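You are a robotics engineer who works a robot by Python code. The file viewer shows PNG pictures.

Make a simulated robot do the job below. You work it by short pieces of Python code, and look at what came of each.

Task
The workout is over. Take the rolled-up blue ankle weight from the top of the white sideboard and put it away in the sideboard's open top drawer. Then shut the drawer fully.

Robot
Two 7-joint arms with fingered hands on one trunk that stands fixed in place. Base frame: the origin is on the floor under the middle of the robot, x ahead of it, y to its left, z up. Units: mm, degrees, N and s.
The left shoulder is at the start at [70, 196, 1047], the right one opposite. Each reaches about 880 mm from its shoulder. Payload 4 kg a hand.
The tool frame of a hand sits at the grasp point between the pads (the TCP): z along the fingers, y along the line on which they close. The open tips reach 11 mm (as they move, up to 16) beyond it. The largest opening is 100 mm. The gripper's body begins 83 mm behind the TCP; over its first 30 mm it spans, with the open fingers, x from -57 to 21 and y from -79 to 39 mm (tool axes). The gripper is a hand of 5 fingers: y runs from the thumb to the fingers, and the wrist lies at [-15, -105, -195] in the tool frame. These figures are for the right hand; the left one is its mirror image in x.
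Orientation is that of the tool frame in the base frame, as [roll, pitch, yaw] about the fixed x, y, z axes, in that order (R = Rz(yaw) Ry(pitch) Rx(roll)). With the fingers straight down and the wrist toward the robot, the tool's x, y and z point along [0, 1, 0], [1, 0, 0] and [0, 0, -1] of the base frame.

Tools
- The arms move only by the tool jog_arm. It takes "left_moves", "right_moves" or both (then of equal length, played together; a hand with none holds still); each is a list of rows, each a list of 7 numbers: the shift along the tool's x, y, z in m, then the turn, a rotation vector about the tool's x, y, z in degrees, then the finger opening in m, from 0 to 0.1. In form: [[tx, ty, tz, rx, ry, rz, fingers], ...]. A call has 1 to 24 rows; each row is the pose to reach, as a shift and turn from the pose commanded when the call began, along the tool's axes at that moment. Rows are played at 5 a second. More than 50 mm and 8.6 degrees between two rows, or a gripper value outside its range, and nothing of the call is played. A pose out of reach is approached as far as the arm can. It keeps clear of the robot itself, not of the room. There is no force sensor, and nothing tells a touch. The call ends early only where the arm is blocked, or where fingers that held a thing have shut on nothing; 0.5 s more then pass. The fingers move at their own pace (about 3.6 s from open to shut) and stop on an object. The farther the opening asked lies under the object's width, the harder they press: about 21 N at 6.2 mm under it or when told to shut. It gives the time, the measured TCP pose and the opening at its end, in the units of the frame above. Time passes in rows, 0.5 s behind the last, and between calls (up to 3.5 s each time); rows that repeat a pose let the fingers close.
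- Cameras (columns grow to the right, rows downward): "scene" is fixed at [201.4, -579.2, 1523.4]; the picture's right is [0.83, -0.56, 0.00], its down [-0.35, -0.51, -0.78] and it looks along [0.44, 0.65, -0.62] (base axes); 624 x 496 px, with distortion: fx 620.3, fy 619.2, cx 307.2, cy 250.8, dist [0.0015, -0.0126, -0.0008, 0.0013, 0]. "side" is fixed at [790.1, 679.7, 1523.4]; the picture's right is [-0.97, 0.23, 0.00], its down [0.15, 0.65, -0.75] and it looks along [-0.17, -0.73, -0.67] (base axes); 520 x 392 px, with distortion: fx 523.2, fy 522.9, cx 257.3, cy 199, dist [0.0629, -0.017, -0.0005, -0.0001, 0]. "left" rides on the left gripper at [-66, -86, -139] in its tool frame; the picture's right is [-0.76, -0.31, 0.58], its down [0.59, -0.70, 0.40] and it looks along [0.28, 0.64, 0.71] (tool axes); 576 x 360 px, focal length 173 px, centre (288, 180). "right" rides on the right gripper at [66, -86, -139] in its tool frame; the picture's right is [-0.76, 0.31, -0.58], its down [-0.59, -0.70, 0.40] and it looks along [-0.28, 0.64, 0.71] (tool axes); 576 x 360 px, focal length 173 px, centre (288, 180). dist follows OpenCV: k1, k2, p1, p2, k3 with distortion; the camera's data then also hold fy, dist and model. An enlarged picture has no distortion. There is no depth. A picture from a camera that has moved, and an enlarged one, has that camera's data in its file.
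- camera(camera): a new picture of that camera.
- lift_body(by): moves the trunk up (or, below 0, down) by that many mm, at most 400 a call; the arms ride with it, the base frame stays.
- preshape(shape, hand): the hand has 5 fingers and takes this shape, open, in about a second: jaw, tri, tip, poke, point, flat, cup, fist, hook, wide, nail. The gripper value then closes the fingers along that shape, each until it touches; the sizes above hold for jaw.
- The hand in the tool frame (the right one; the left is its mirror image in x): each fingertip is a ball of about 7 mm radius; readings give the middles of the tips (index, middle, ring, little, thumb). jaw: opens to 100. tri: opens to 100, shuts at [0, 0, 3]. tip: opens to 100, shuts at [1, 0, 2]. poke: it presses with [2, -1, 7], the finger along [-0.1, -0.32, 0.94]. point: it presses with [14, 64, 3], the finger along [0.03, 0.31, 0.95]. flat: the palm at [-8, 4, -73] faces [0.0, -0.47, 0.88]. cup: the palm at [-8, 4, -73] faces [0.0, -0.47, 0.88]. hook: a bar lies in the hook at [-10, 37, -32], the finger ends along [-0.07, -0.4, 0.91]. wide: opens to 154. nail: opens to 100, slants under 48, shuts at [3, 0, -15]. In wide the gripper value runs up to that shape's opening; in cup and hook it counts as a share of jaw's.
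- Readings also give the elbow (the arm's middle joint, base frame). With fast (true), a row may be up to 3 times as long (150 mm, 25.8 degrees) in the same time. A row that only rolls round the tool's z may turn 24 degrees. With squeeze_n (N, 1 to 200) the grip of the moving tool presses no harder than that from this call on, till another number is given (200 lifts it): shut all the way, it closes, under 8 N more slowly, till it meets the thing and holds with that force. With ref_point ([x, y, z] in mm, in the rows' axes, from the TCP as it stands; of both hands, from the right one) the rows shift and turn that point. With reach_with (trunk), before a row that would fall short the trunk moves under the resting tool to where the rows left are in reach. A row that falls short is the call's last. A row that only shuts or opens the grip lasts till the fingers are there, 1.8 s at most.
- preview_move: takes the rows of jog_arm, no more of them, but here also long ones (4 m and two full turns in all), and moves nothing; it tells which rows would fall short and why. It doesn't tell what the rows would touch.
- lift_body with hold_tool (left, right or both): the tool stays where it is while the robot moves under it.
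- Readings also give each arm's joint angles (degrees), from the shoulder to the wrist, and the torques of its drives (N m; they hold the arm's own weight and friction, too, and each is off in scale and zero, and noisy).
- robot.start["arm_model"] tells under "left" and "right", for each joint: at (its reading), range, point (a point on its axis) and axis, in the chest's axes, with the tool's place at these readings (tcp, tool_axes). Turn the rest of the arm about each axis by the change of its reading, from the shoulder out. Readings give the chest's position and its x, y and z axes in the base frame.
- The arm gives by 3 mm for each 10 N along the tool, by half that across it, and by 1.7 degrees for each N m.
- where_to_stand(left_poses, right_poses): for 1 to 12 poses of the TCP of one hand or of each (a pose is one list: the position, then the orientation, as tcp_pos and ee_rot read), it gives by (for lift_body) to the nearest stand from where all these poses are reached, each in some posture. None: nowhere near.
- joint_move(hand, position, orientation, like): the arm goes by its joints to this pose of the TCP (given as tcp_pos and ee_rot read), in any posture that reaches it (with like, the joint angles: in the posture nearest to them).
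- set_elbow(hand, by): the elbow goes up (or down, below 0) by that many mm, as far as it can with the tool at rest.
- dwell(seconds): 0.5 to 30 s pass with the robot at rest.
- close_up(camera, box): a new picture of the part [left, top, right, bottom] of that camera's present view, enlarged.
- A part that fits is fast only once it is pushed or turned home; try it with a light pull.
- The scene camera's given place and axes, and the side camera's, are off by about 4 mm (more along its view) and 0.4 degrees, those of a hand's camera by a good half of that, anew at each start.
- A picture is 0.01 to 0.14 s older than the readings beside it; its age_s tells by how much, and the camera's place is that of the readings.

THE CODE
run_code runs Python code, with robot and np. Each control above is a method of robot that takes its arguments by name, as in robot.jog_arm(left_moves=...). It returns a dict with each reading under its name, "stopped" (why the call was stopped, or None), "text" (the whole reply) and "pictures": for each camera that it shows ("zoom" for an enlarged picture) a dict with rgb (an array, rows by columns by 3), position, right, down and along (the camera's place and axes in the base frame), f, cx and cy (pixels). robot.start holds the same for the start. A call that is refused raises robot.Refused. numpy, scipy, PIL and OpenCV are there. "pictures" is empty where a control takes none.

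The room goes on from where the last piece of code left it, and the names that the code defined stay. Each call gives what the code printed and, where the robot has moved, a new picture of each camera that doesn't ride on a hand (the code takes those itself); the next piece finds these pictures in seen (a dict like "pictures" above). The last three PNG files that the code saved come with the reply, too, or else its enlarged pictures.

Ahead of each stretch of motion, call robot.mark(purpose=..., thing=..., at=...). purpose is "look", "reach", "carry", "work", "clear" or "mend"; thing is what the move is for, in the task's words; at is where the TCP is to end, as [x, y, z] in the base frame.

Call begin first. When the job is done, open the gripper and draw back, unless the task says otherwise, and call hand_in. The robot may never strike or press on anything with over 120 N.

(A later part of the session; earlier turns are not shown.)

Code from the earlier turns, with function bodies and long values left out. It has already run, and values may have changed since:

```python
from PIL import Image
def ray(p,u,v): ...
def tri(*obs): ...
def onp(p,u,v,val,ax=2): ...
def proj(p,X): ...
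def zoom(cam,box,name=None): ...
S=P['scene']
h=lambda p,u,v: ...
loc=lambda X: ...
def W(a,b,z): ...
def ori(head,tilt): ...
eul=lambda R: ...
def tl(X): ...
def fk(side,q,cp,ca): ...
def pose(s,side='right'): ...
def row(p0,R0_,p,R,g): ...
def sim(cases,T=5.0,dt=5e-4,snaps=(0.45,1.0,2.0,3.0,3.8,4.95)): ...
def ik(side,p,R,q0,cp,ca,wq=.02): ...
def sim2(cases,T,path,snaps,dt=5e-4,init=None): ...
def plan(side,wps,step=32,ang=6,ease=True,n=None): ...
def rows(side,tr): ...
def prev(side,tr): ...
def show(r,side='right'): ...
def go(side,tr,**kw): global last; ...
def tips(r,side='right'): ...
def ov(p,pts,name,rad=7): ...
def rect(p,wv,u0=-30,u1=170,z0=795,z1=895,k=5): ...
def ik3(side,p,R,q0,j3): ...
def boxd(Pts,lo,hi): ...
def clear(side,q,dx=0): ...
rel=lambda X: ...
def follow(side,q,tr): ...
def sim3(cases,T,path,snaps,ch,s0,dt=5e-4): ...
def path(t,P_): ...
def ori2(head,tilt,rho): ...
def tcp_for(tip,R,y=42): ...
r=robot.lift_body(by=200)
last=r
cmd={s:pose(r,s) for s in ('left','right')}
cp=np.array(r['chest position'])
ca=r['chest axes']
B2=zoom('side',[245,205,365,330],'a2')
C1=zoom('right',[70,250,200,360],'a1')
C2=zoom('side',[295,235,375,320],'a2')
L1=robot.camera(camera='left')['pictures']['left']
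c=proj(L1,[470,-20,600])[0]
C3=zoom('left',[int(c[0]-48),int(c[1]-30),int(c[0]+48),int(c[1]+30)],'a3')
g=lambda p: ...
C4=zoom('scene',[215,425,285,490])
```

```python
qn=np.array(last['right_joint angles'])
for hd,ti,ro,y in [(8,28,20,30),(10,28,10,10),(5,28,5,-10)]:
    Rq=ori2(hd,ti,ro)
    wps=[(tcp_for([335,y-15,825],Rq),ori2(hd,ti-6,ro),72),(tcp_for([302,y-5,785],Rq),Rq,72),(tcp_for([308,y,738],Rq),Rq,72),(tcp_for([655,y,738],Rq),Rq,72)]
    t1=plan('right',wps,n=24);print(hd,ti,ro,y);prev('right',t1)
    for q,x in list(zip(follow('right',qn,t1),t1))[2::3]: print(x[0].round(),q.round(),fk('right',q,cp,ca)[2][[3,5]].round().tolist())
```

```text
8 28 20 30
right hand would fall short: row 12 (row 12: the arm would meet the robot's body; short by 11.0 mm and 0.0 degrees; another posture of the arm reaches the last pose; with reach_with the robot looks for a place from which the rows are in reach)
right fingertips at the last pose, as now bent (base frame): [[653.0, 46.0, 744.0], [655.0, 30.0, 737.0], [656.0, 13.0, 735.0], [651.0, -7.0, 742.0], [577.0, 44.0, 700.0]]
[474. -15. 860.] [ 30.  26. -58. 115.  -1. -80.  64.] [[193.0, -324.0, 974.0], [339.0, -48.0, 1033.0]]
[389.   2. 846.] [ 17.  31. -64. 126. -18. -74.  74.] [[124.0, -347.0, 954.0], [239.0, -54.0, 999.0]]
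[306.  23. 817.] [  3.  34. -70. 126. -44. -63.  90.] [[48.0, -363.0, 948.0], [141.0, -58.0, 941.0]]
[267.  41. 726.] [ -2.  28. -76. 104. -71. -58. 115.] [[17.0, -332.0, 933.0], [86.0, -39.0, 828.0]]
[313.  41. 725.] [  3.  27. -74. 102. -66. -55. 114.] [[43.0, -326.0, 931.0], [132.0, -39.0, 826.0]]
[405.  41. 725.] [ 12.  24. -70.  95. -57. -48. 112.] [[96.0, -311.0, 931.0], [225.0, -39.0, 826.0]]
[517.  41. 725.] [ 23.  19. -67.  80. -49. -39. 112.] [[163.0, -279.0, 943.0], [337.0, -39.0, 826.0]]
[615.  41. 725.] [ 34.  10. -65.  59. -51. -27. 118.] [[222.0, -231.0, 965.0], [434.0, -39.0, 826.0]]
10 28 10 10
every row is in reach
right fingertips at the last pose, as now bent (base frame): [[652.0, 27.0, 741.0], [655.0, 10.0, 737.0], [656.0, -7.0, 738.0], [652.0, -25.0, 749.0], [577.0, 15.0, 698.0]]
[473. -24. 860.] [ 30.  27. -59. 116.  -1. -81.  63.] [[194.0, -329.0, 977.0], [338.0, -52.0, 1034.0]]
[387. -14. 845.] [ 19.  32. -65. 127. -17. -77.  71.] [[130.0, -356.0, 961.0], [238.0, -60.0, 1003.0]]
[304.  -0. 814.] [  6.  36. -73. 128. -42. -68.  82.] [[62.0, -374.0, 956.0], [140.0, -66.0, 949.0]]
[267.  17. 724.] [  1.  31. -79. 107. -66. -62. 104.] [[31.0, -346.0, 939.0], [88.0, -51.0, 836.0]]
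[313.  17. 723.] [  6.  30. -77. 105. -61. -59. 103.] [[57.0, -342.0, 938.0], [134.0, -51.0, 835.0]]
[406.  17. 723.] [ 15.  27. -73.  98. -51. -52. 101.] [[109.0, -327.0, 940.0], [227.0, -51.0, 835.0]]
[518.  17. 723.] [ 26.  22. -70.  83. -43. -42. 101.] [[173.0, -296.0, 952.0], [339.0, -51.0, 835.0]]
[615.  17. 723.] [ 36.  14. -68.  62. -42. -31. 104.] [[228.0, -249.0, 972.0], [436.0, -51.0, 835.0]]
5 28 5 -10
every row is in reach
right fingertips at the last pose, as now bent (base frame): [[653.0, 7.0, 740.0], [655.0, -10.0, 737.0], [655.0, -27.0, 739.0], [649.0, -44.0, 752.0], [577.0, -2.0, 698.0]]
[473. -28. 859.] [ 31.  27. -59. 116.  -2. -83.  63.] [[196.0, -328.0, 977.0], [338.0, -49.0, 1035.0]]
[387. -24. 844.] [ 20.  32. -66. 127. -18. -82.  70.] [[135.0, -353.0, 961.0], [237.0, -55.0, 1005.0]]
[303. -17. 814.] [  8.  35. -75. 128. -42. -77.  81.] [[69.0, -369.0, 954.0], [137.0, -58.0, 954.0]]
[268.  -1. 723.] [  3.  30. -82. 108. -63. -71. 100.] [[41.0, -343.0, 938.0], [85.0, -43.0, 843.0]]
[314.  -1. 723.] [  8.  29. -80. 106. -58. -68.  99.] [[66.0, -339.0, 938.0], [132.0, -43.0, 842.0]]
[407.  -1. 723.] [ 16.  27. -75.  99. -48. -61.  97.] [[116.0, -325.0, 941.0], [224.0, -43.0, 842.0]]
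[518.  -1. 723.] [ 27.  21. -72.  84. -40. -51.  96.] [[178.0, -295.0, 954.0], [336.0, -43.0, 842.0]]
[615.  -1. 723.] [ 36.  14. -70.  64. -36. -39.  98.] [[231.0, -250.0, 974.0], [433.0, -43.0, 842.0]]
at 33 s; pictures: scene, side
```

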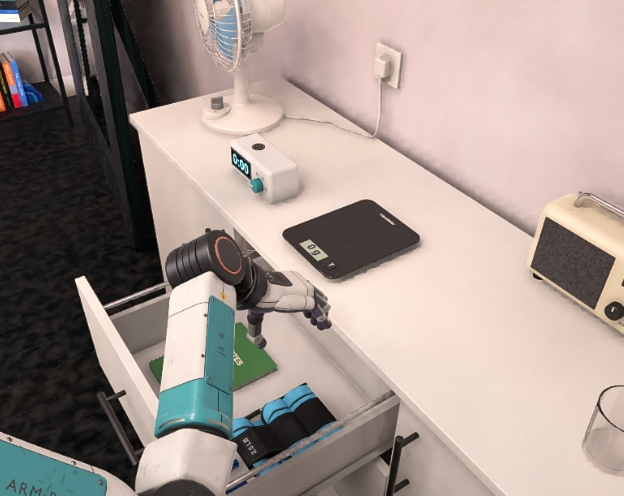

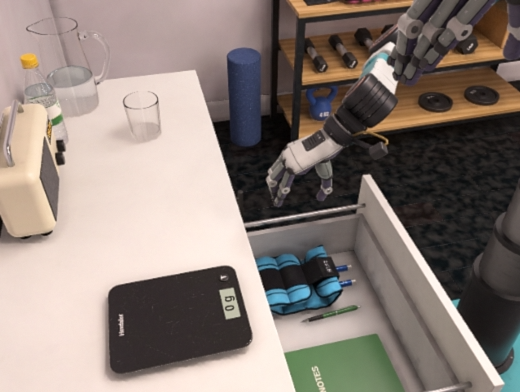

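```python
Rq=ori2(8,22,14);Rq2=ori2(8,30,12)
wps=[(tcp_for([345,-10,822],Rq),ori2(8,19,13),72),(tcp_for([308,-3,785],Rq),Rq,72),(tcp_for([311,0,742],Rq),Rq,72)]
tr=plan('right',wps,n=13)
xs=311+np.cumsum([6,7,8,10,13,16,18,18,16,12,6])
for x in xs:
    a=np.clip((x-335)/(xs[-1]-335),0,1);R=ori2(8,22+8*a,14-2*a);tr.append((tcp_for([x,0,740],R),R,72))
pv=robot.preview_move(right_moves=rows('right',tr))['text'];print(pv,xs)
if pv.startswith('every'):
    robot.mark(purpose='work',thing="sideboard's top drawer",at=tcp_for([652,0,740],Rq2).round().tolist())
    r=go('right',tr);print(tips(r).round(1),tr[-1][0])
    B2=zoom('side',[240,160,440,340],'a2');B1=zoom('right',[0,0,450,360],'a1')
```

```text
every row is in reach
right fingertips at the last pose, as now bent (base frame): [[439.0, 17.0, 744.0], [441.0, 1.0, 740.0], [442.0, -17.0, 740.0], [436.0, -35.0, 750.0], [365.0, 10.0, 699.0]] [317 324 332 342 355 371 389 407 423 435 441]
t 38.5 stopped None
right_tcp_pos [396.9, 10.4, 723.5]
right_ee_rot [149.0, -12.1, 97.9]
right_gripper_width 70.5
right_fingertips [[5.7, 41.8, 3.1], [-10.8, 44.5, 4.1], [-27.3, 43.7, 0.0], [-43.6, 42.8, -15.8], [0.1, -44.8, 3.0]]
right_joint angles [9.3, 26.6, -68.2, 98.4, -56.2, -51.1, 103.1]
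right_joint torques [10.2, 0.35, 8.06, 7.85, -1.43, -0.01, -0.06]
right_elbow [81.0, -321.6, 932.2]
[11.0, 0.1, 1250.0] [0.9993, 0.0, -0.0374]
[[433.7  17.1 743.1]
 [438.8   1.4 740.2]
 [438.3 -15.6 739.8]
 [432.1 -35.3 749.2]
 [359.6  10.8 698.4]] [401.46947298   9.07703396 724.00172234]
at 38 s; pictures: scene, side, a2.png, a1.png
```

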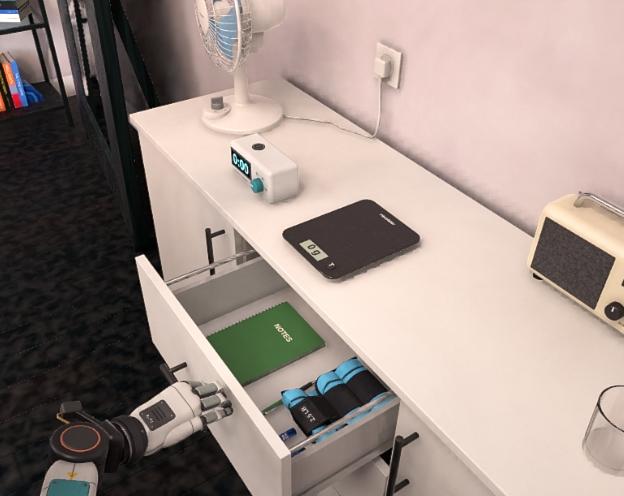

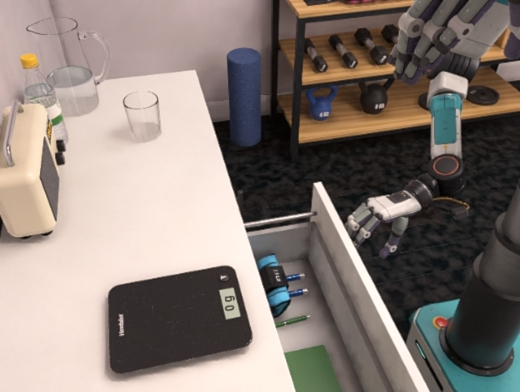

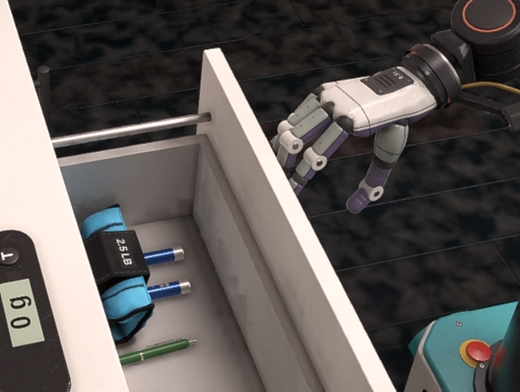

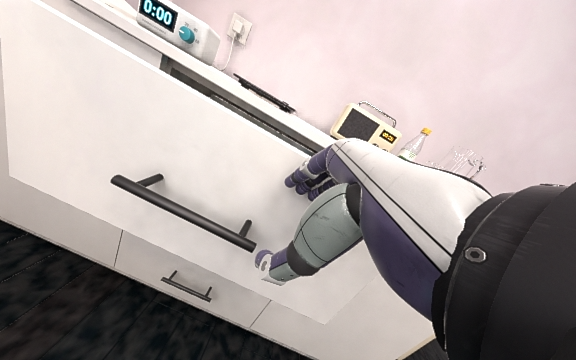

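```python
print('front',onp(B2,219,48,776),'floor corner',onp(B2,193,215,580),'batt',onp(B2,185,253,587),onp(B2,191,287,587),'pen',onp(B2,197,340,587))
F1=zoom('scene',[270,380,410,496],'a1');F2=zoom('scene',[125,215,265,320],'a2')
```

```text
front [ 445.3 -158.9  776. ] floor corner [ 474.5 -112.3  580. ] batt [501.3 -57.1 587. ] [508.8 -12.5 587. ] pen [522.8  51.6 587. ]
at 38 s; pictures: a1.png, a2.png
```

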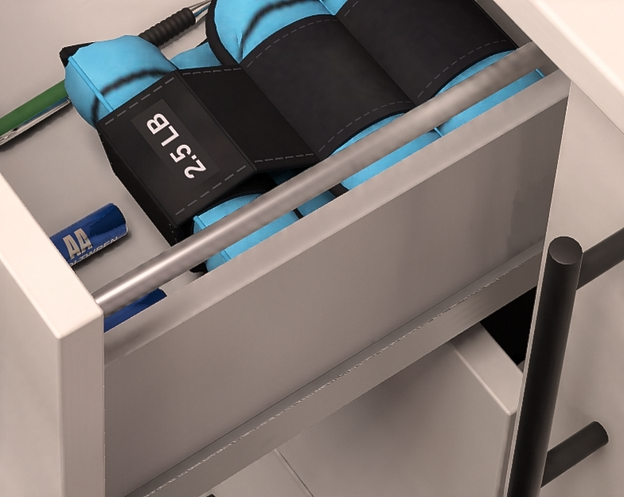

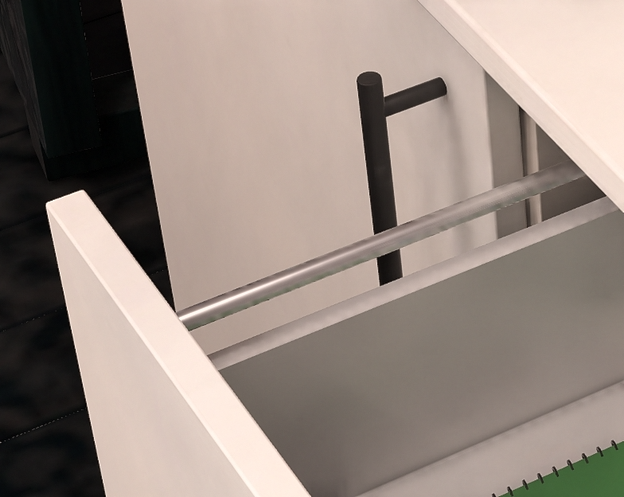

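```python
c=onp(F1,60,336,775);print(c,onp(F1,103,313,775))
for y in (c[1],-158,-163):
    print(y,'front',onp(F1,60,336,y,1),'lower drawer',onp(F1,510,416,y,1),'door',onp(F1,570,82,y-3,1))
c2=onp(F2,47,204,775);print(c2,onp(F2,486,72,c2[1]+3,1))
```

```text
[ 445.7 -155.1  775. ] [ 461.7 -155.8  775. ]
-155.1 front [ 445.8 -155.1  774.9] lower drawer [ 657.1 -155.1  535.7] door [ 660.4 -158.1  752.7]
-158 front [ 444.1 -158.   780. ] lower drawer [ 654.  -158.   542.5] door [ 657.3 -161.   758. ]
-163 front [ 441.2 -163.   788.9] lower drawer [ 648.6 -163.   554.1] door [ 651.8 -166.   767.2]
[448.3 371.6 775. ] [663.6 374.6 755.1]
at 38 s; pictures: none, as the robot has not moved
```

```python
xs=441+np.cumsum([5,10,15,20,23,24,24,23,20,16,12,9,7,5,3,2]);print(xs)
tr=[(tcp_for([x,0,740],Rq2),Rq2,72) for x in xs]
pv=robot.preview_move(right_moves=rows('right',tr))['text'];print(pv)
if pv.startswith('every'):
    r=go('right',tr);print(tips(r).round(1),tr[-1][0])
    F1=zoom('scene',[330,350,450,496],'a1');F2=zoom('scene',[190,205,300,300],'a2');B1=zoom('right',[0,0,576,360],'a3')
```

```text
[446 456 471 491 514 538 562 585 605 621 633 642 649 654 657 659]
every row is in reach
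right fingertips at the last pose, as now bent (base frame): [[656.0, 16.0, 743.0], [661.0, 0.0, 740.0], [660.0, -16.0, 740.0], [654.0, -36.0, 749.0], [583.0, 10.0, 698.0]]
t 42.2 stopped None
right_tcp_pos [610.7, 9.4, 724.8]
right_ee_rot [147.3, -11.9, 97.9]
right_gripper_width 67.7
right_fingertips [[5.7, 41.8, 3.1], [-11.3, 38.6, 4.3], [-26.8, 44.7, 0.0], [-43.6, 42.8, -15.8], [0.1, -44.8, 3.0]]
right_joint angles [31.4, 13.1, -62.7, 63.0, -50.3, -31.1, 108.5]
right_joint torques [21.85, -0.67, 11.05, 5.18, -0.69, -0.25, 0.09]
right_elbow [210.8, -247.4, 959.8]
[9.2, 0.2, 1249.8] [0.9993, 0.0, -0.0362]
[[ 6.470e+02  1.590e+01  7.455e+02]
 [ 6.472e+02 -3.000e-01  7.393e+02]
 [ 6.522e+02 -1.630e+01  7.429e+02]
 [ 6.448e+02 -3.650e+01  7.514e+02]
 [ 5.742e+02  1.000e+01  6.987e+02]] [619.46947298   9.07703396 724.00172234]
at 42 s; pictures: scene, side, a1.png, a2.png, a3.png
```

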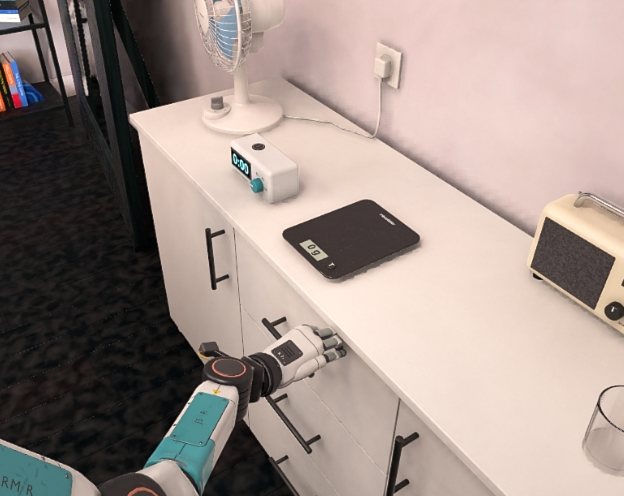

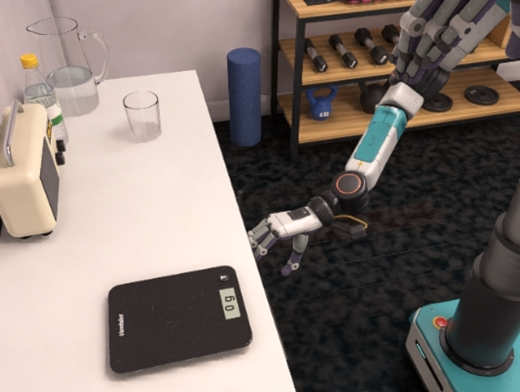

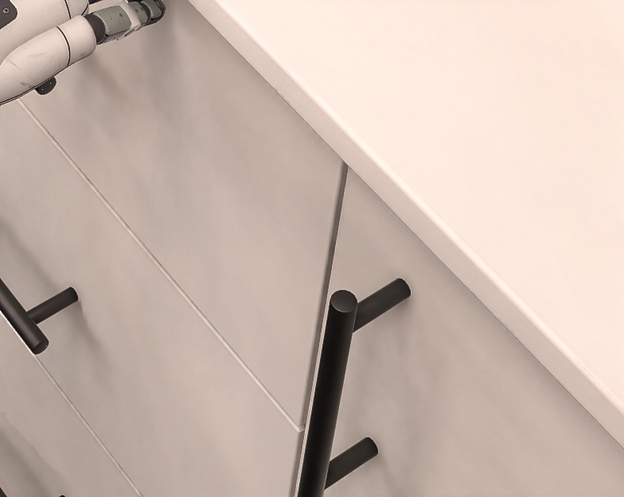

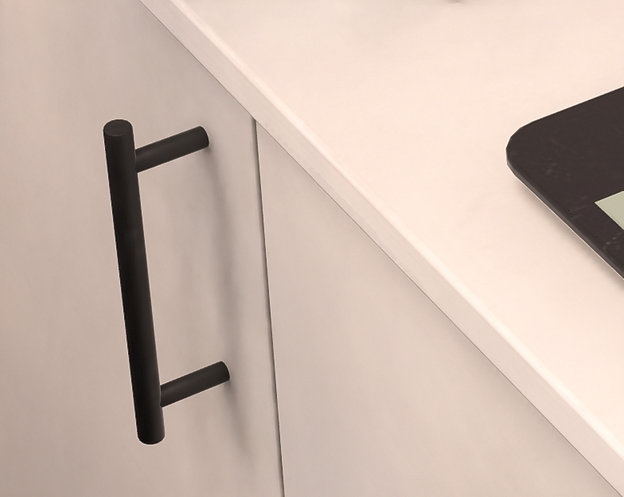

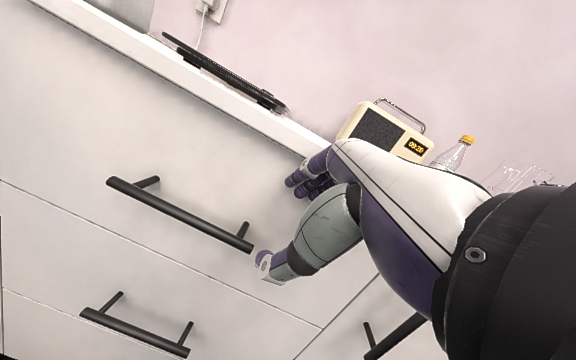

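```python
c=proj(S,[657,-155,538])[0];print(c)
G1=zoom('scene',[int(c[0]-22),int(c[1]-22),int(c[0]+22),min(496,int(c[1]+22))],'a1')
c=proj(S,[640,0,760])[0]
G2=zoom('scene',[int(c[0]-35),int(c[1]-30),int(c[0]+35),int(c[1]+30)],'a2')
G3=zoom('right',[296,308,352,352],'a3')
```

```text
[386.40032321 476.51388881]
at 42 s; pictures: a1.png, a2.png, a3.png
```

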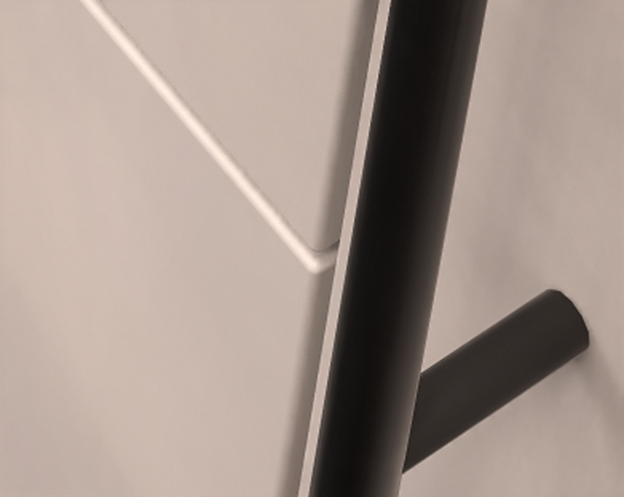

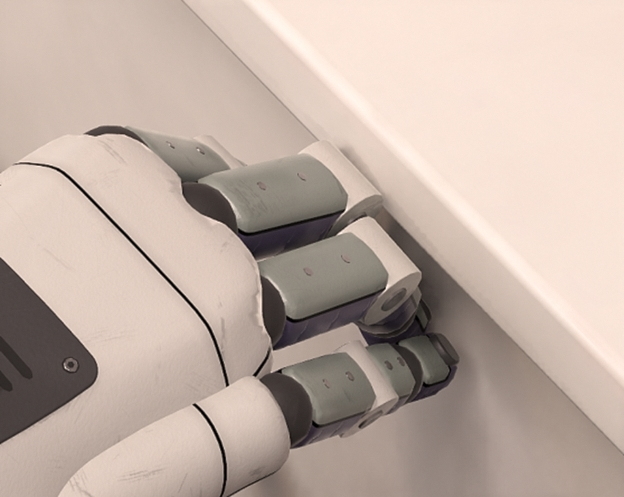

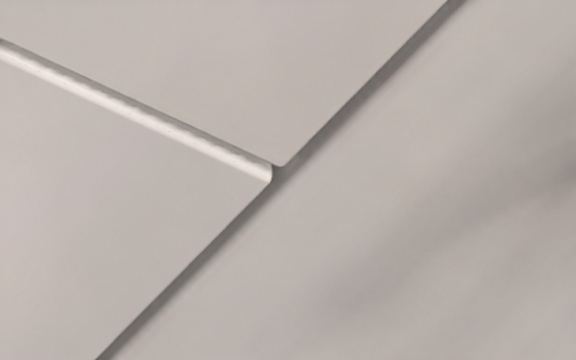

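```python
p=cmd['right'][0]
robot.mark(purpose='clear',thing="sideboard's top drawer",at=(p+[-130,-20,10]).round().tolist())
tr=plan('right',[(p+[-25,-2,0],Rq2,72),(p+[-130,-20,10],Rq2,100)],n=7)
r=go('right',tr)
c=proj(S,[657,-155,538])[0]
G1=zoom('scene',[int(c[0]-22),int(c[1]-22),int(c[0]+22),min(496,int(c[1]+22))],'a1')
G3=zoom('right',[0,0,576,360],'a3')
```

```text
t 44.8 stopped None
right_tcp_pos [487.0, -12.2, 732.9]
right_ee_rot [148.7, -11.9, 97.9]
right_gripper_width 99.3
right_fingertips [[6.2, 55.1, 0.4], [-11.7, 56.7, 3.8], [-27.9, 58.1, 0.4], [-42.8, 54.0, -20.6], [-0.3, -58.1, 2.9]]
right_joint angles [18.8, 26.3, -65.7, 91.0, -48.0, -44.0, 102.4]
right_joint torques [9.49, 0.74, 6.94, 6.21, -0.71, 0.3, 0.07]
right_elbow [134.2, -324.1, 947.6]
[11.4, 0.1, 1250.0] [0.9993, 0.0, -0.0379]
at 45 s; pictures: scene, side, a1.png, a3.png
```

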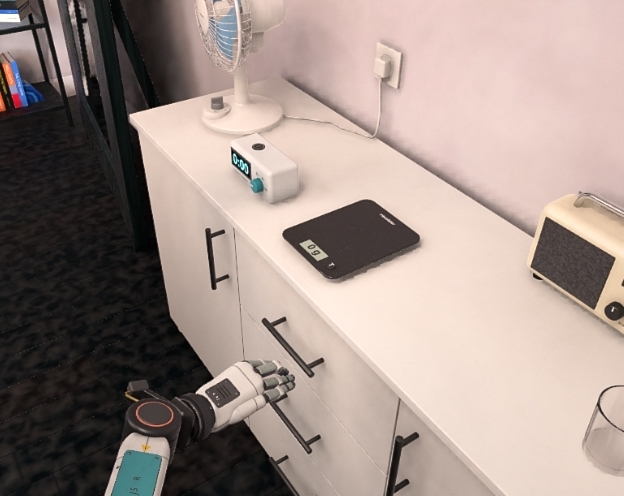

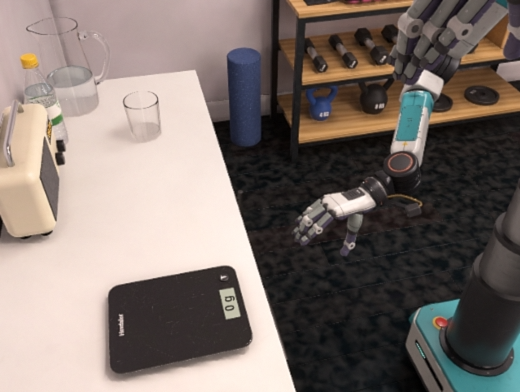

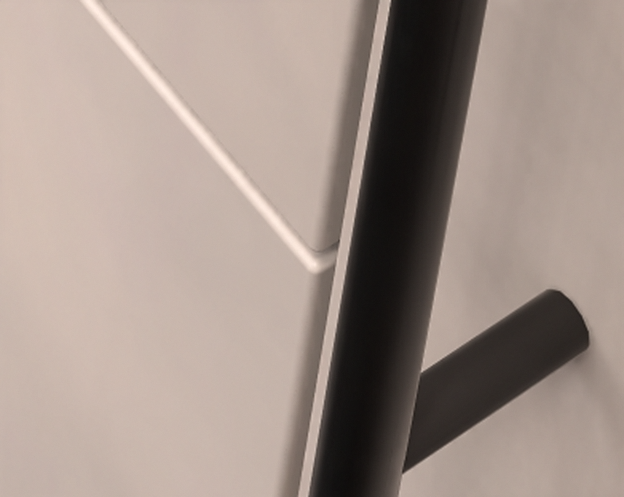

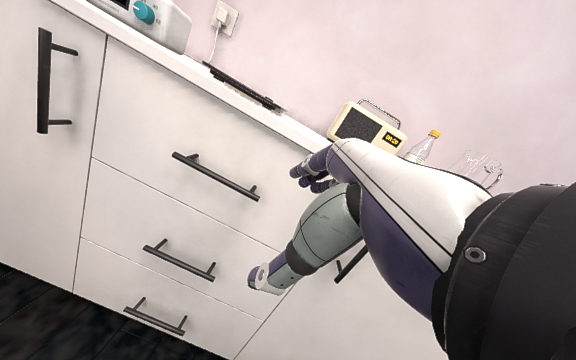

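Request:
hand_in()

```text
Handed in.
```

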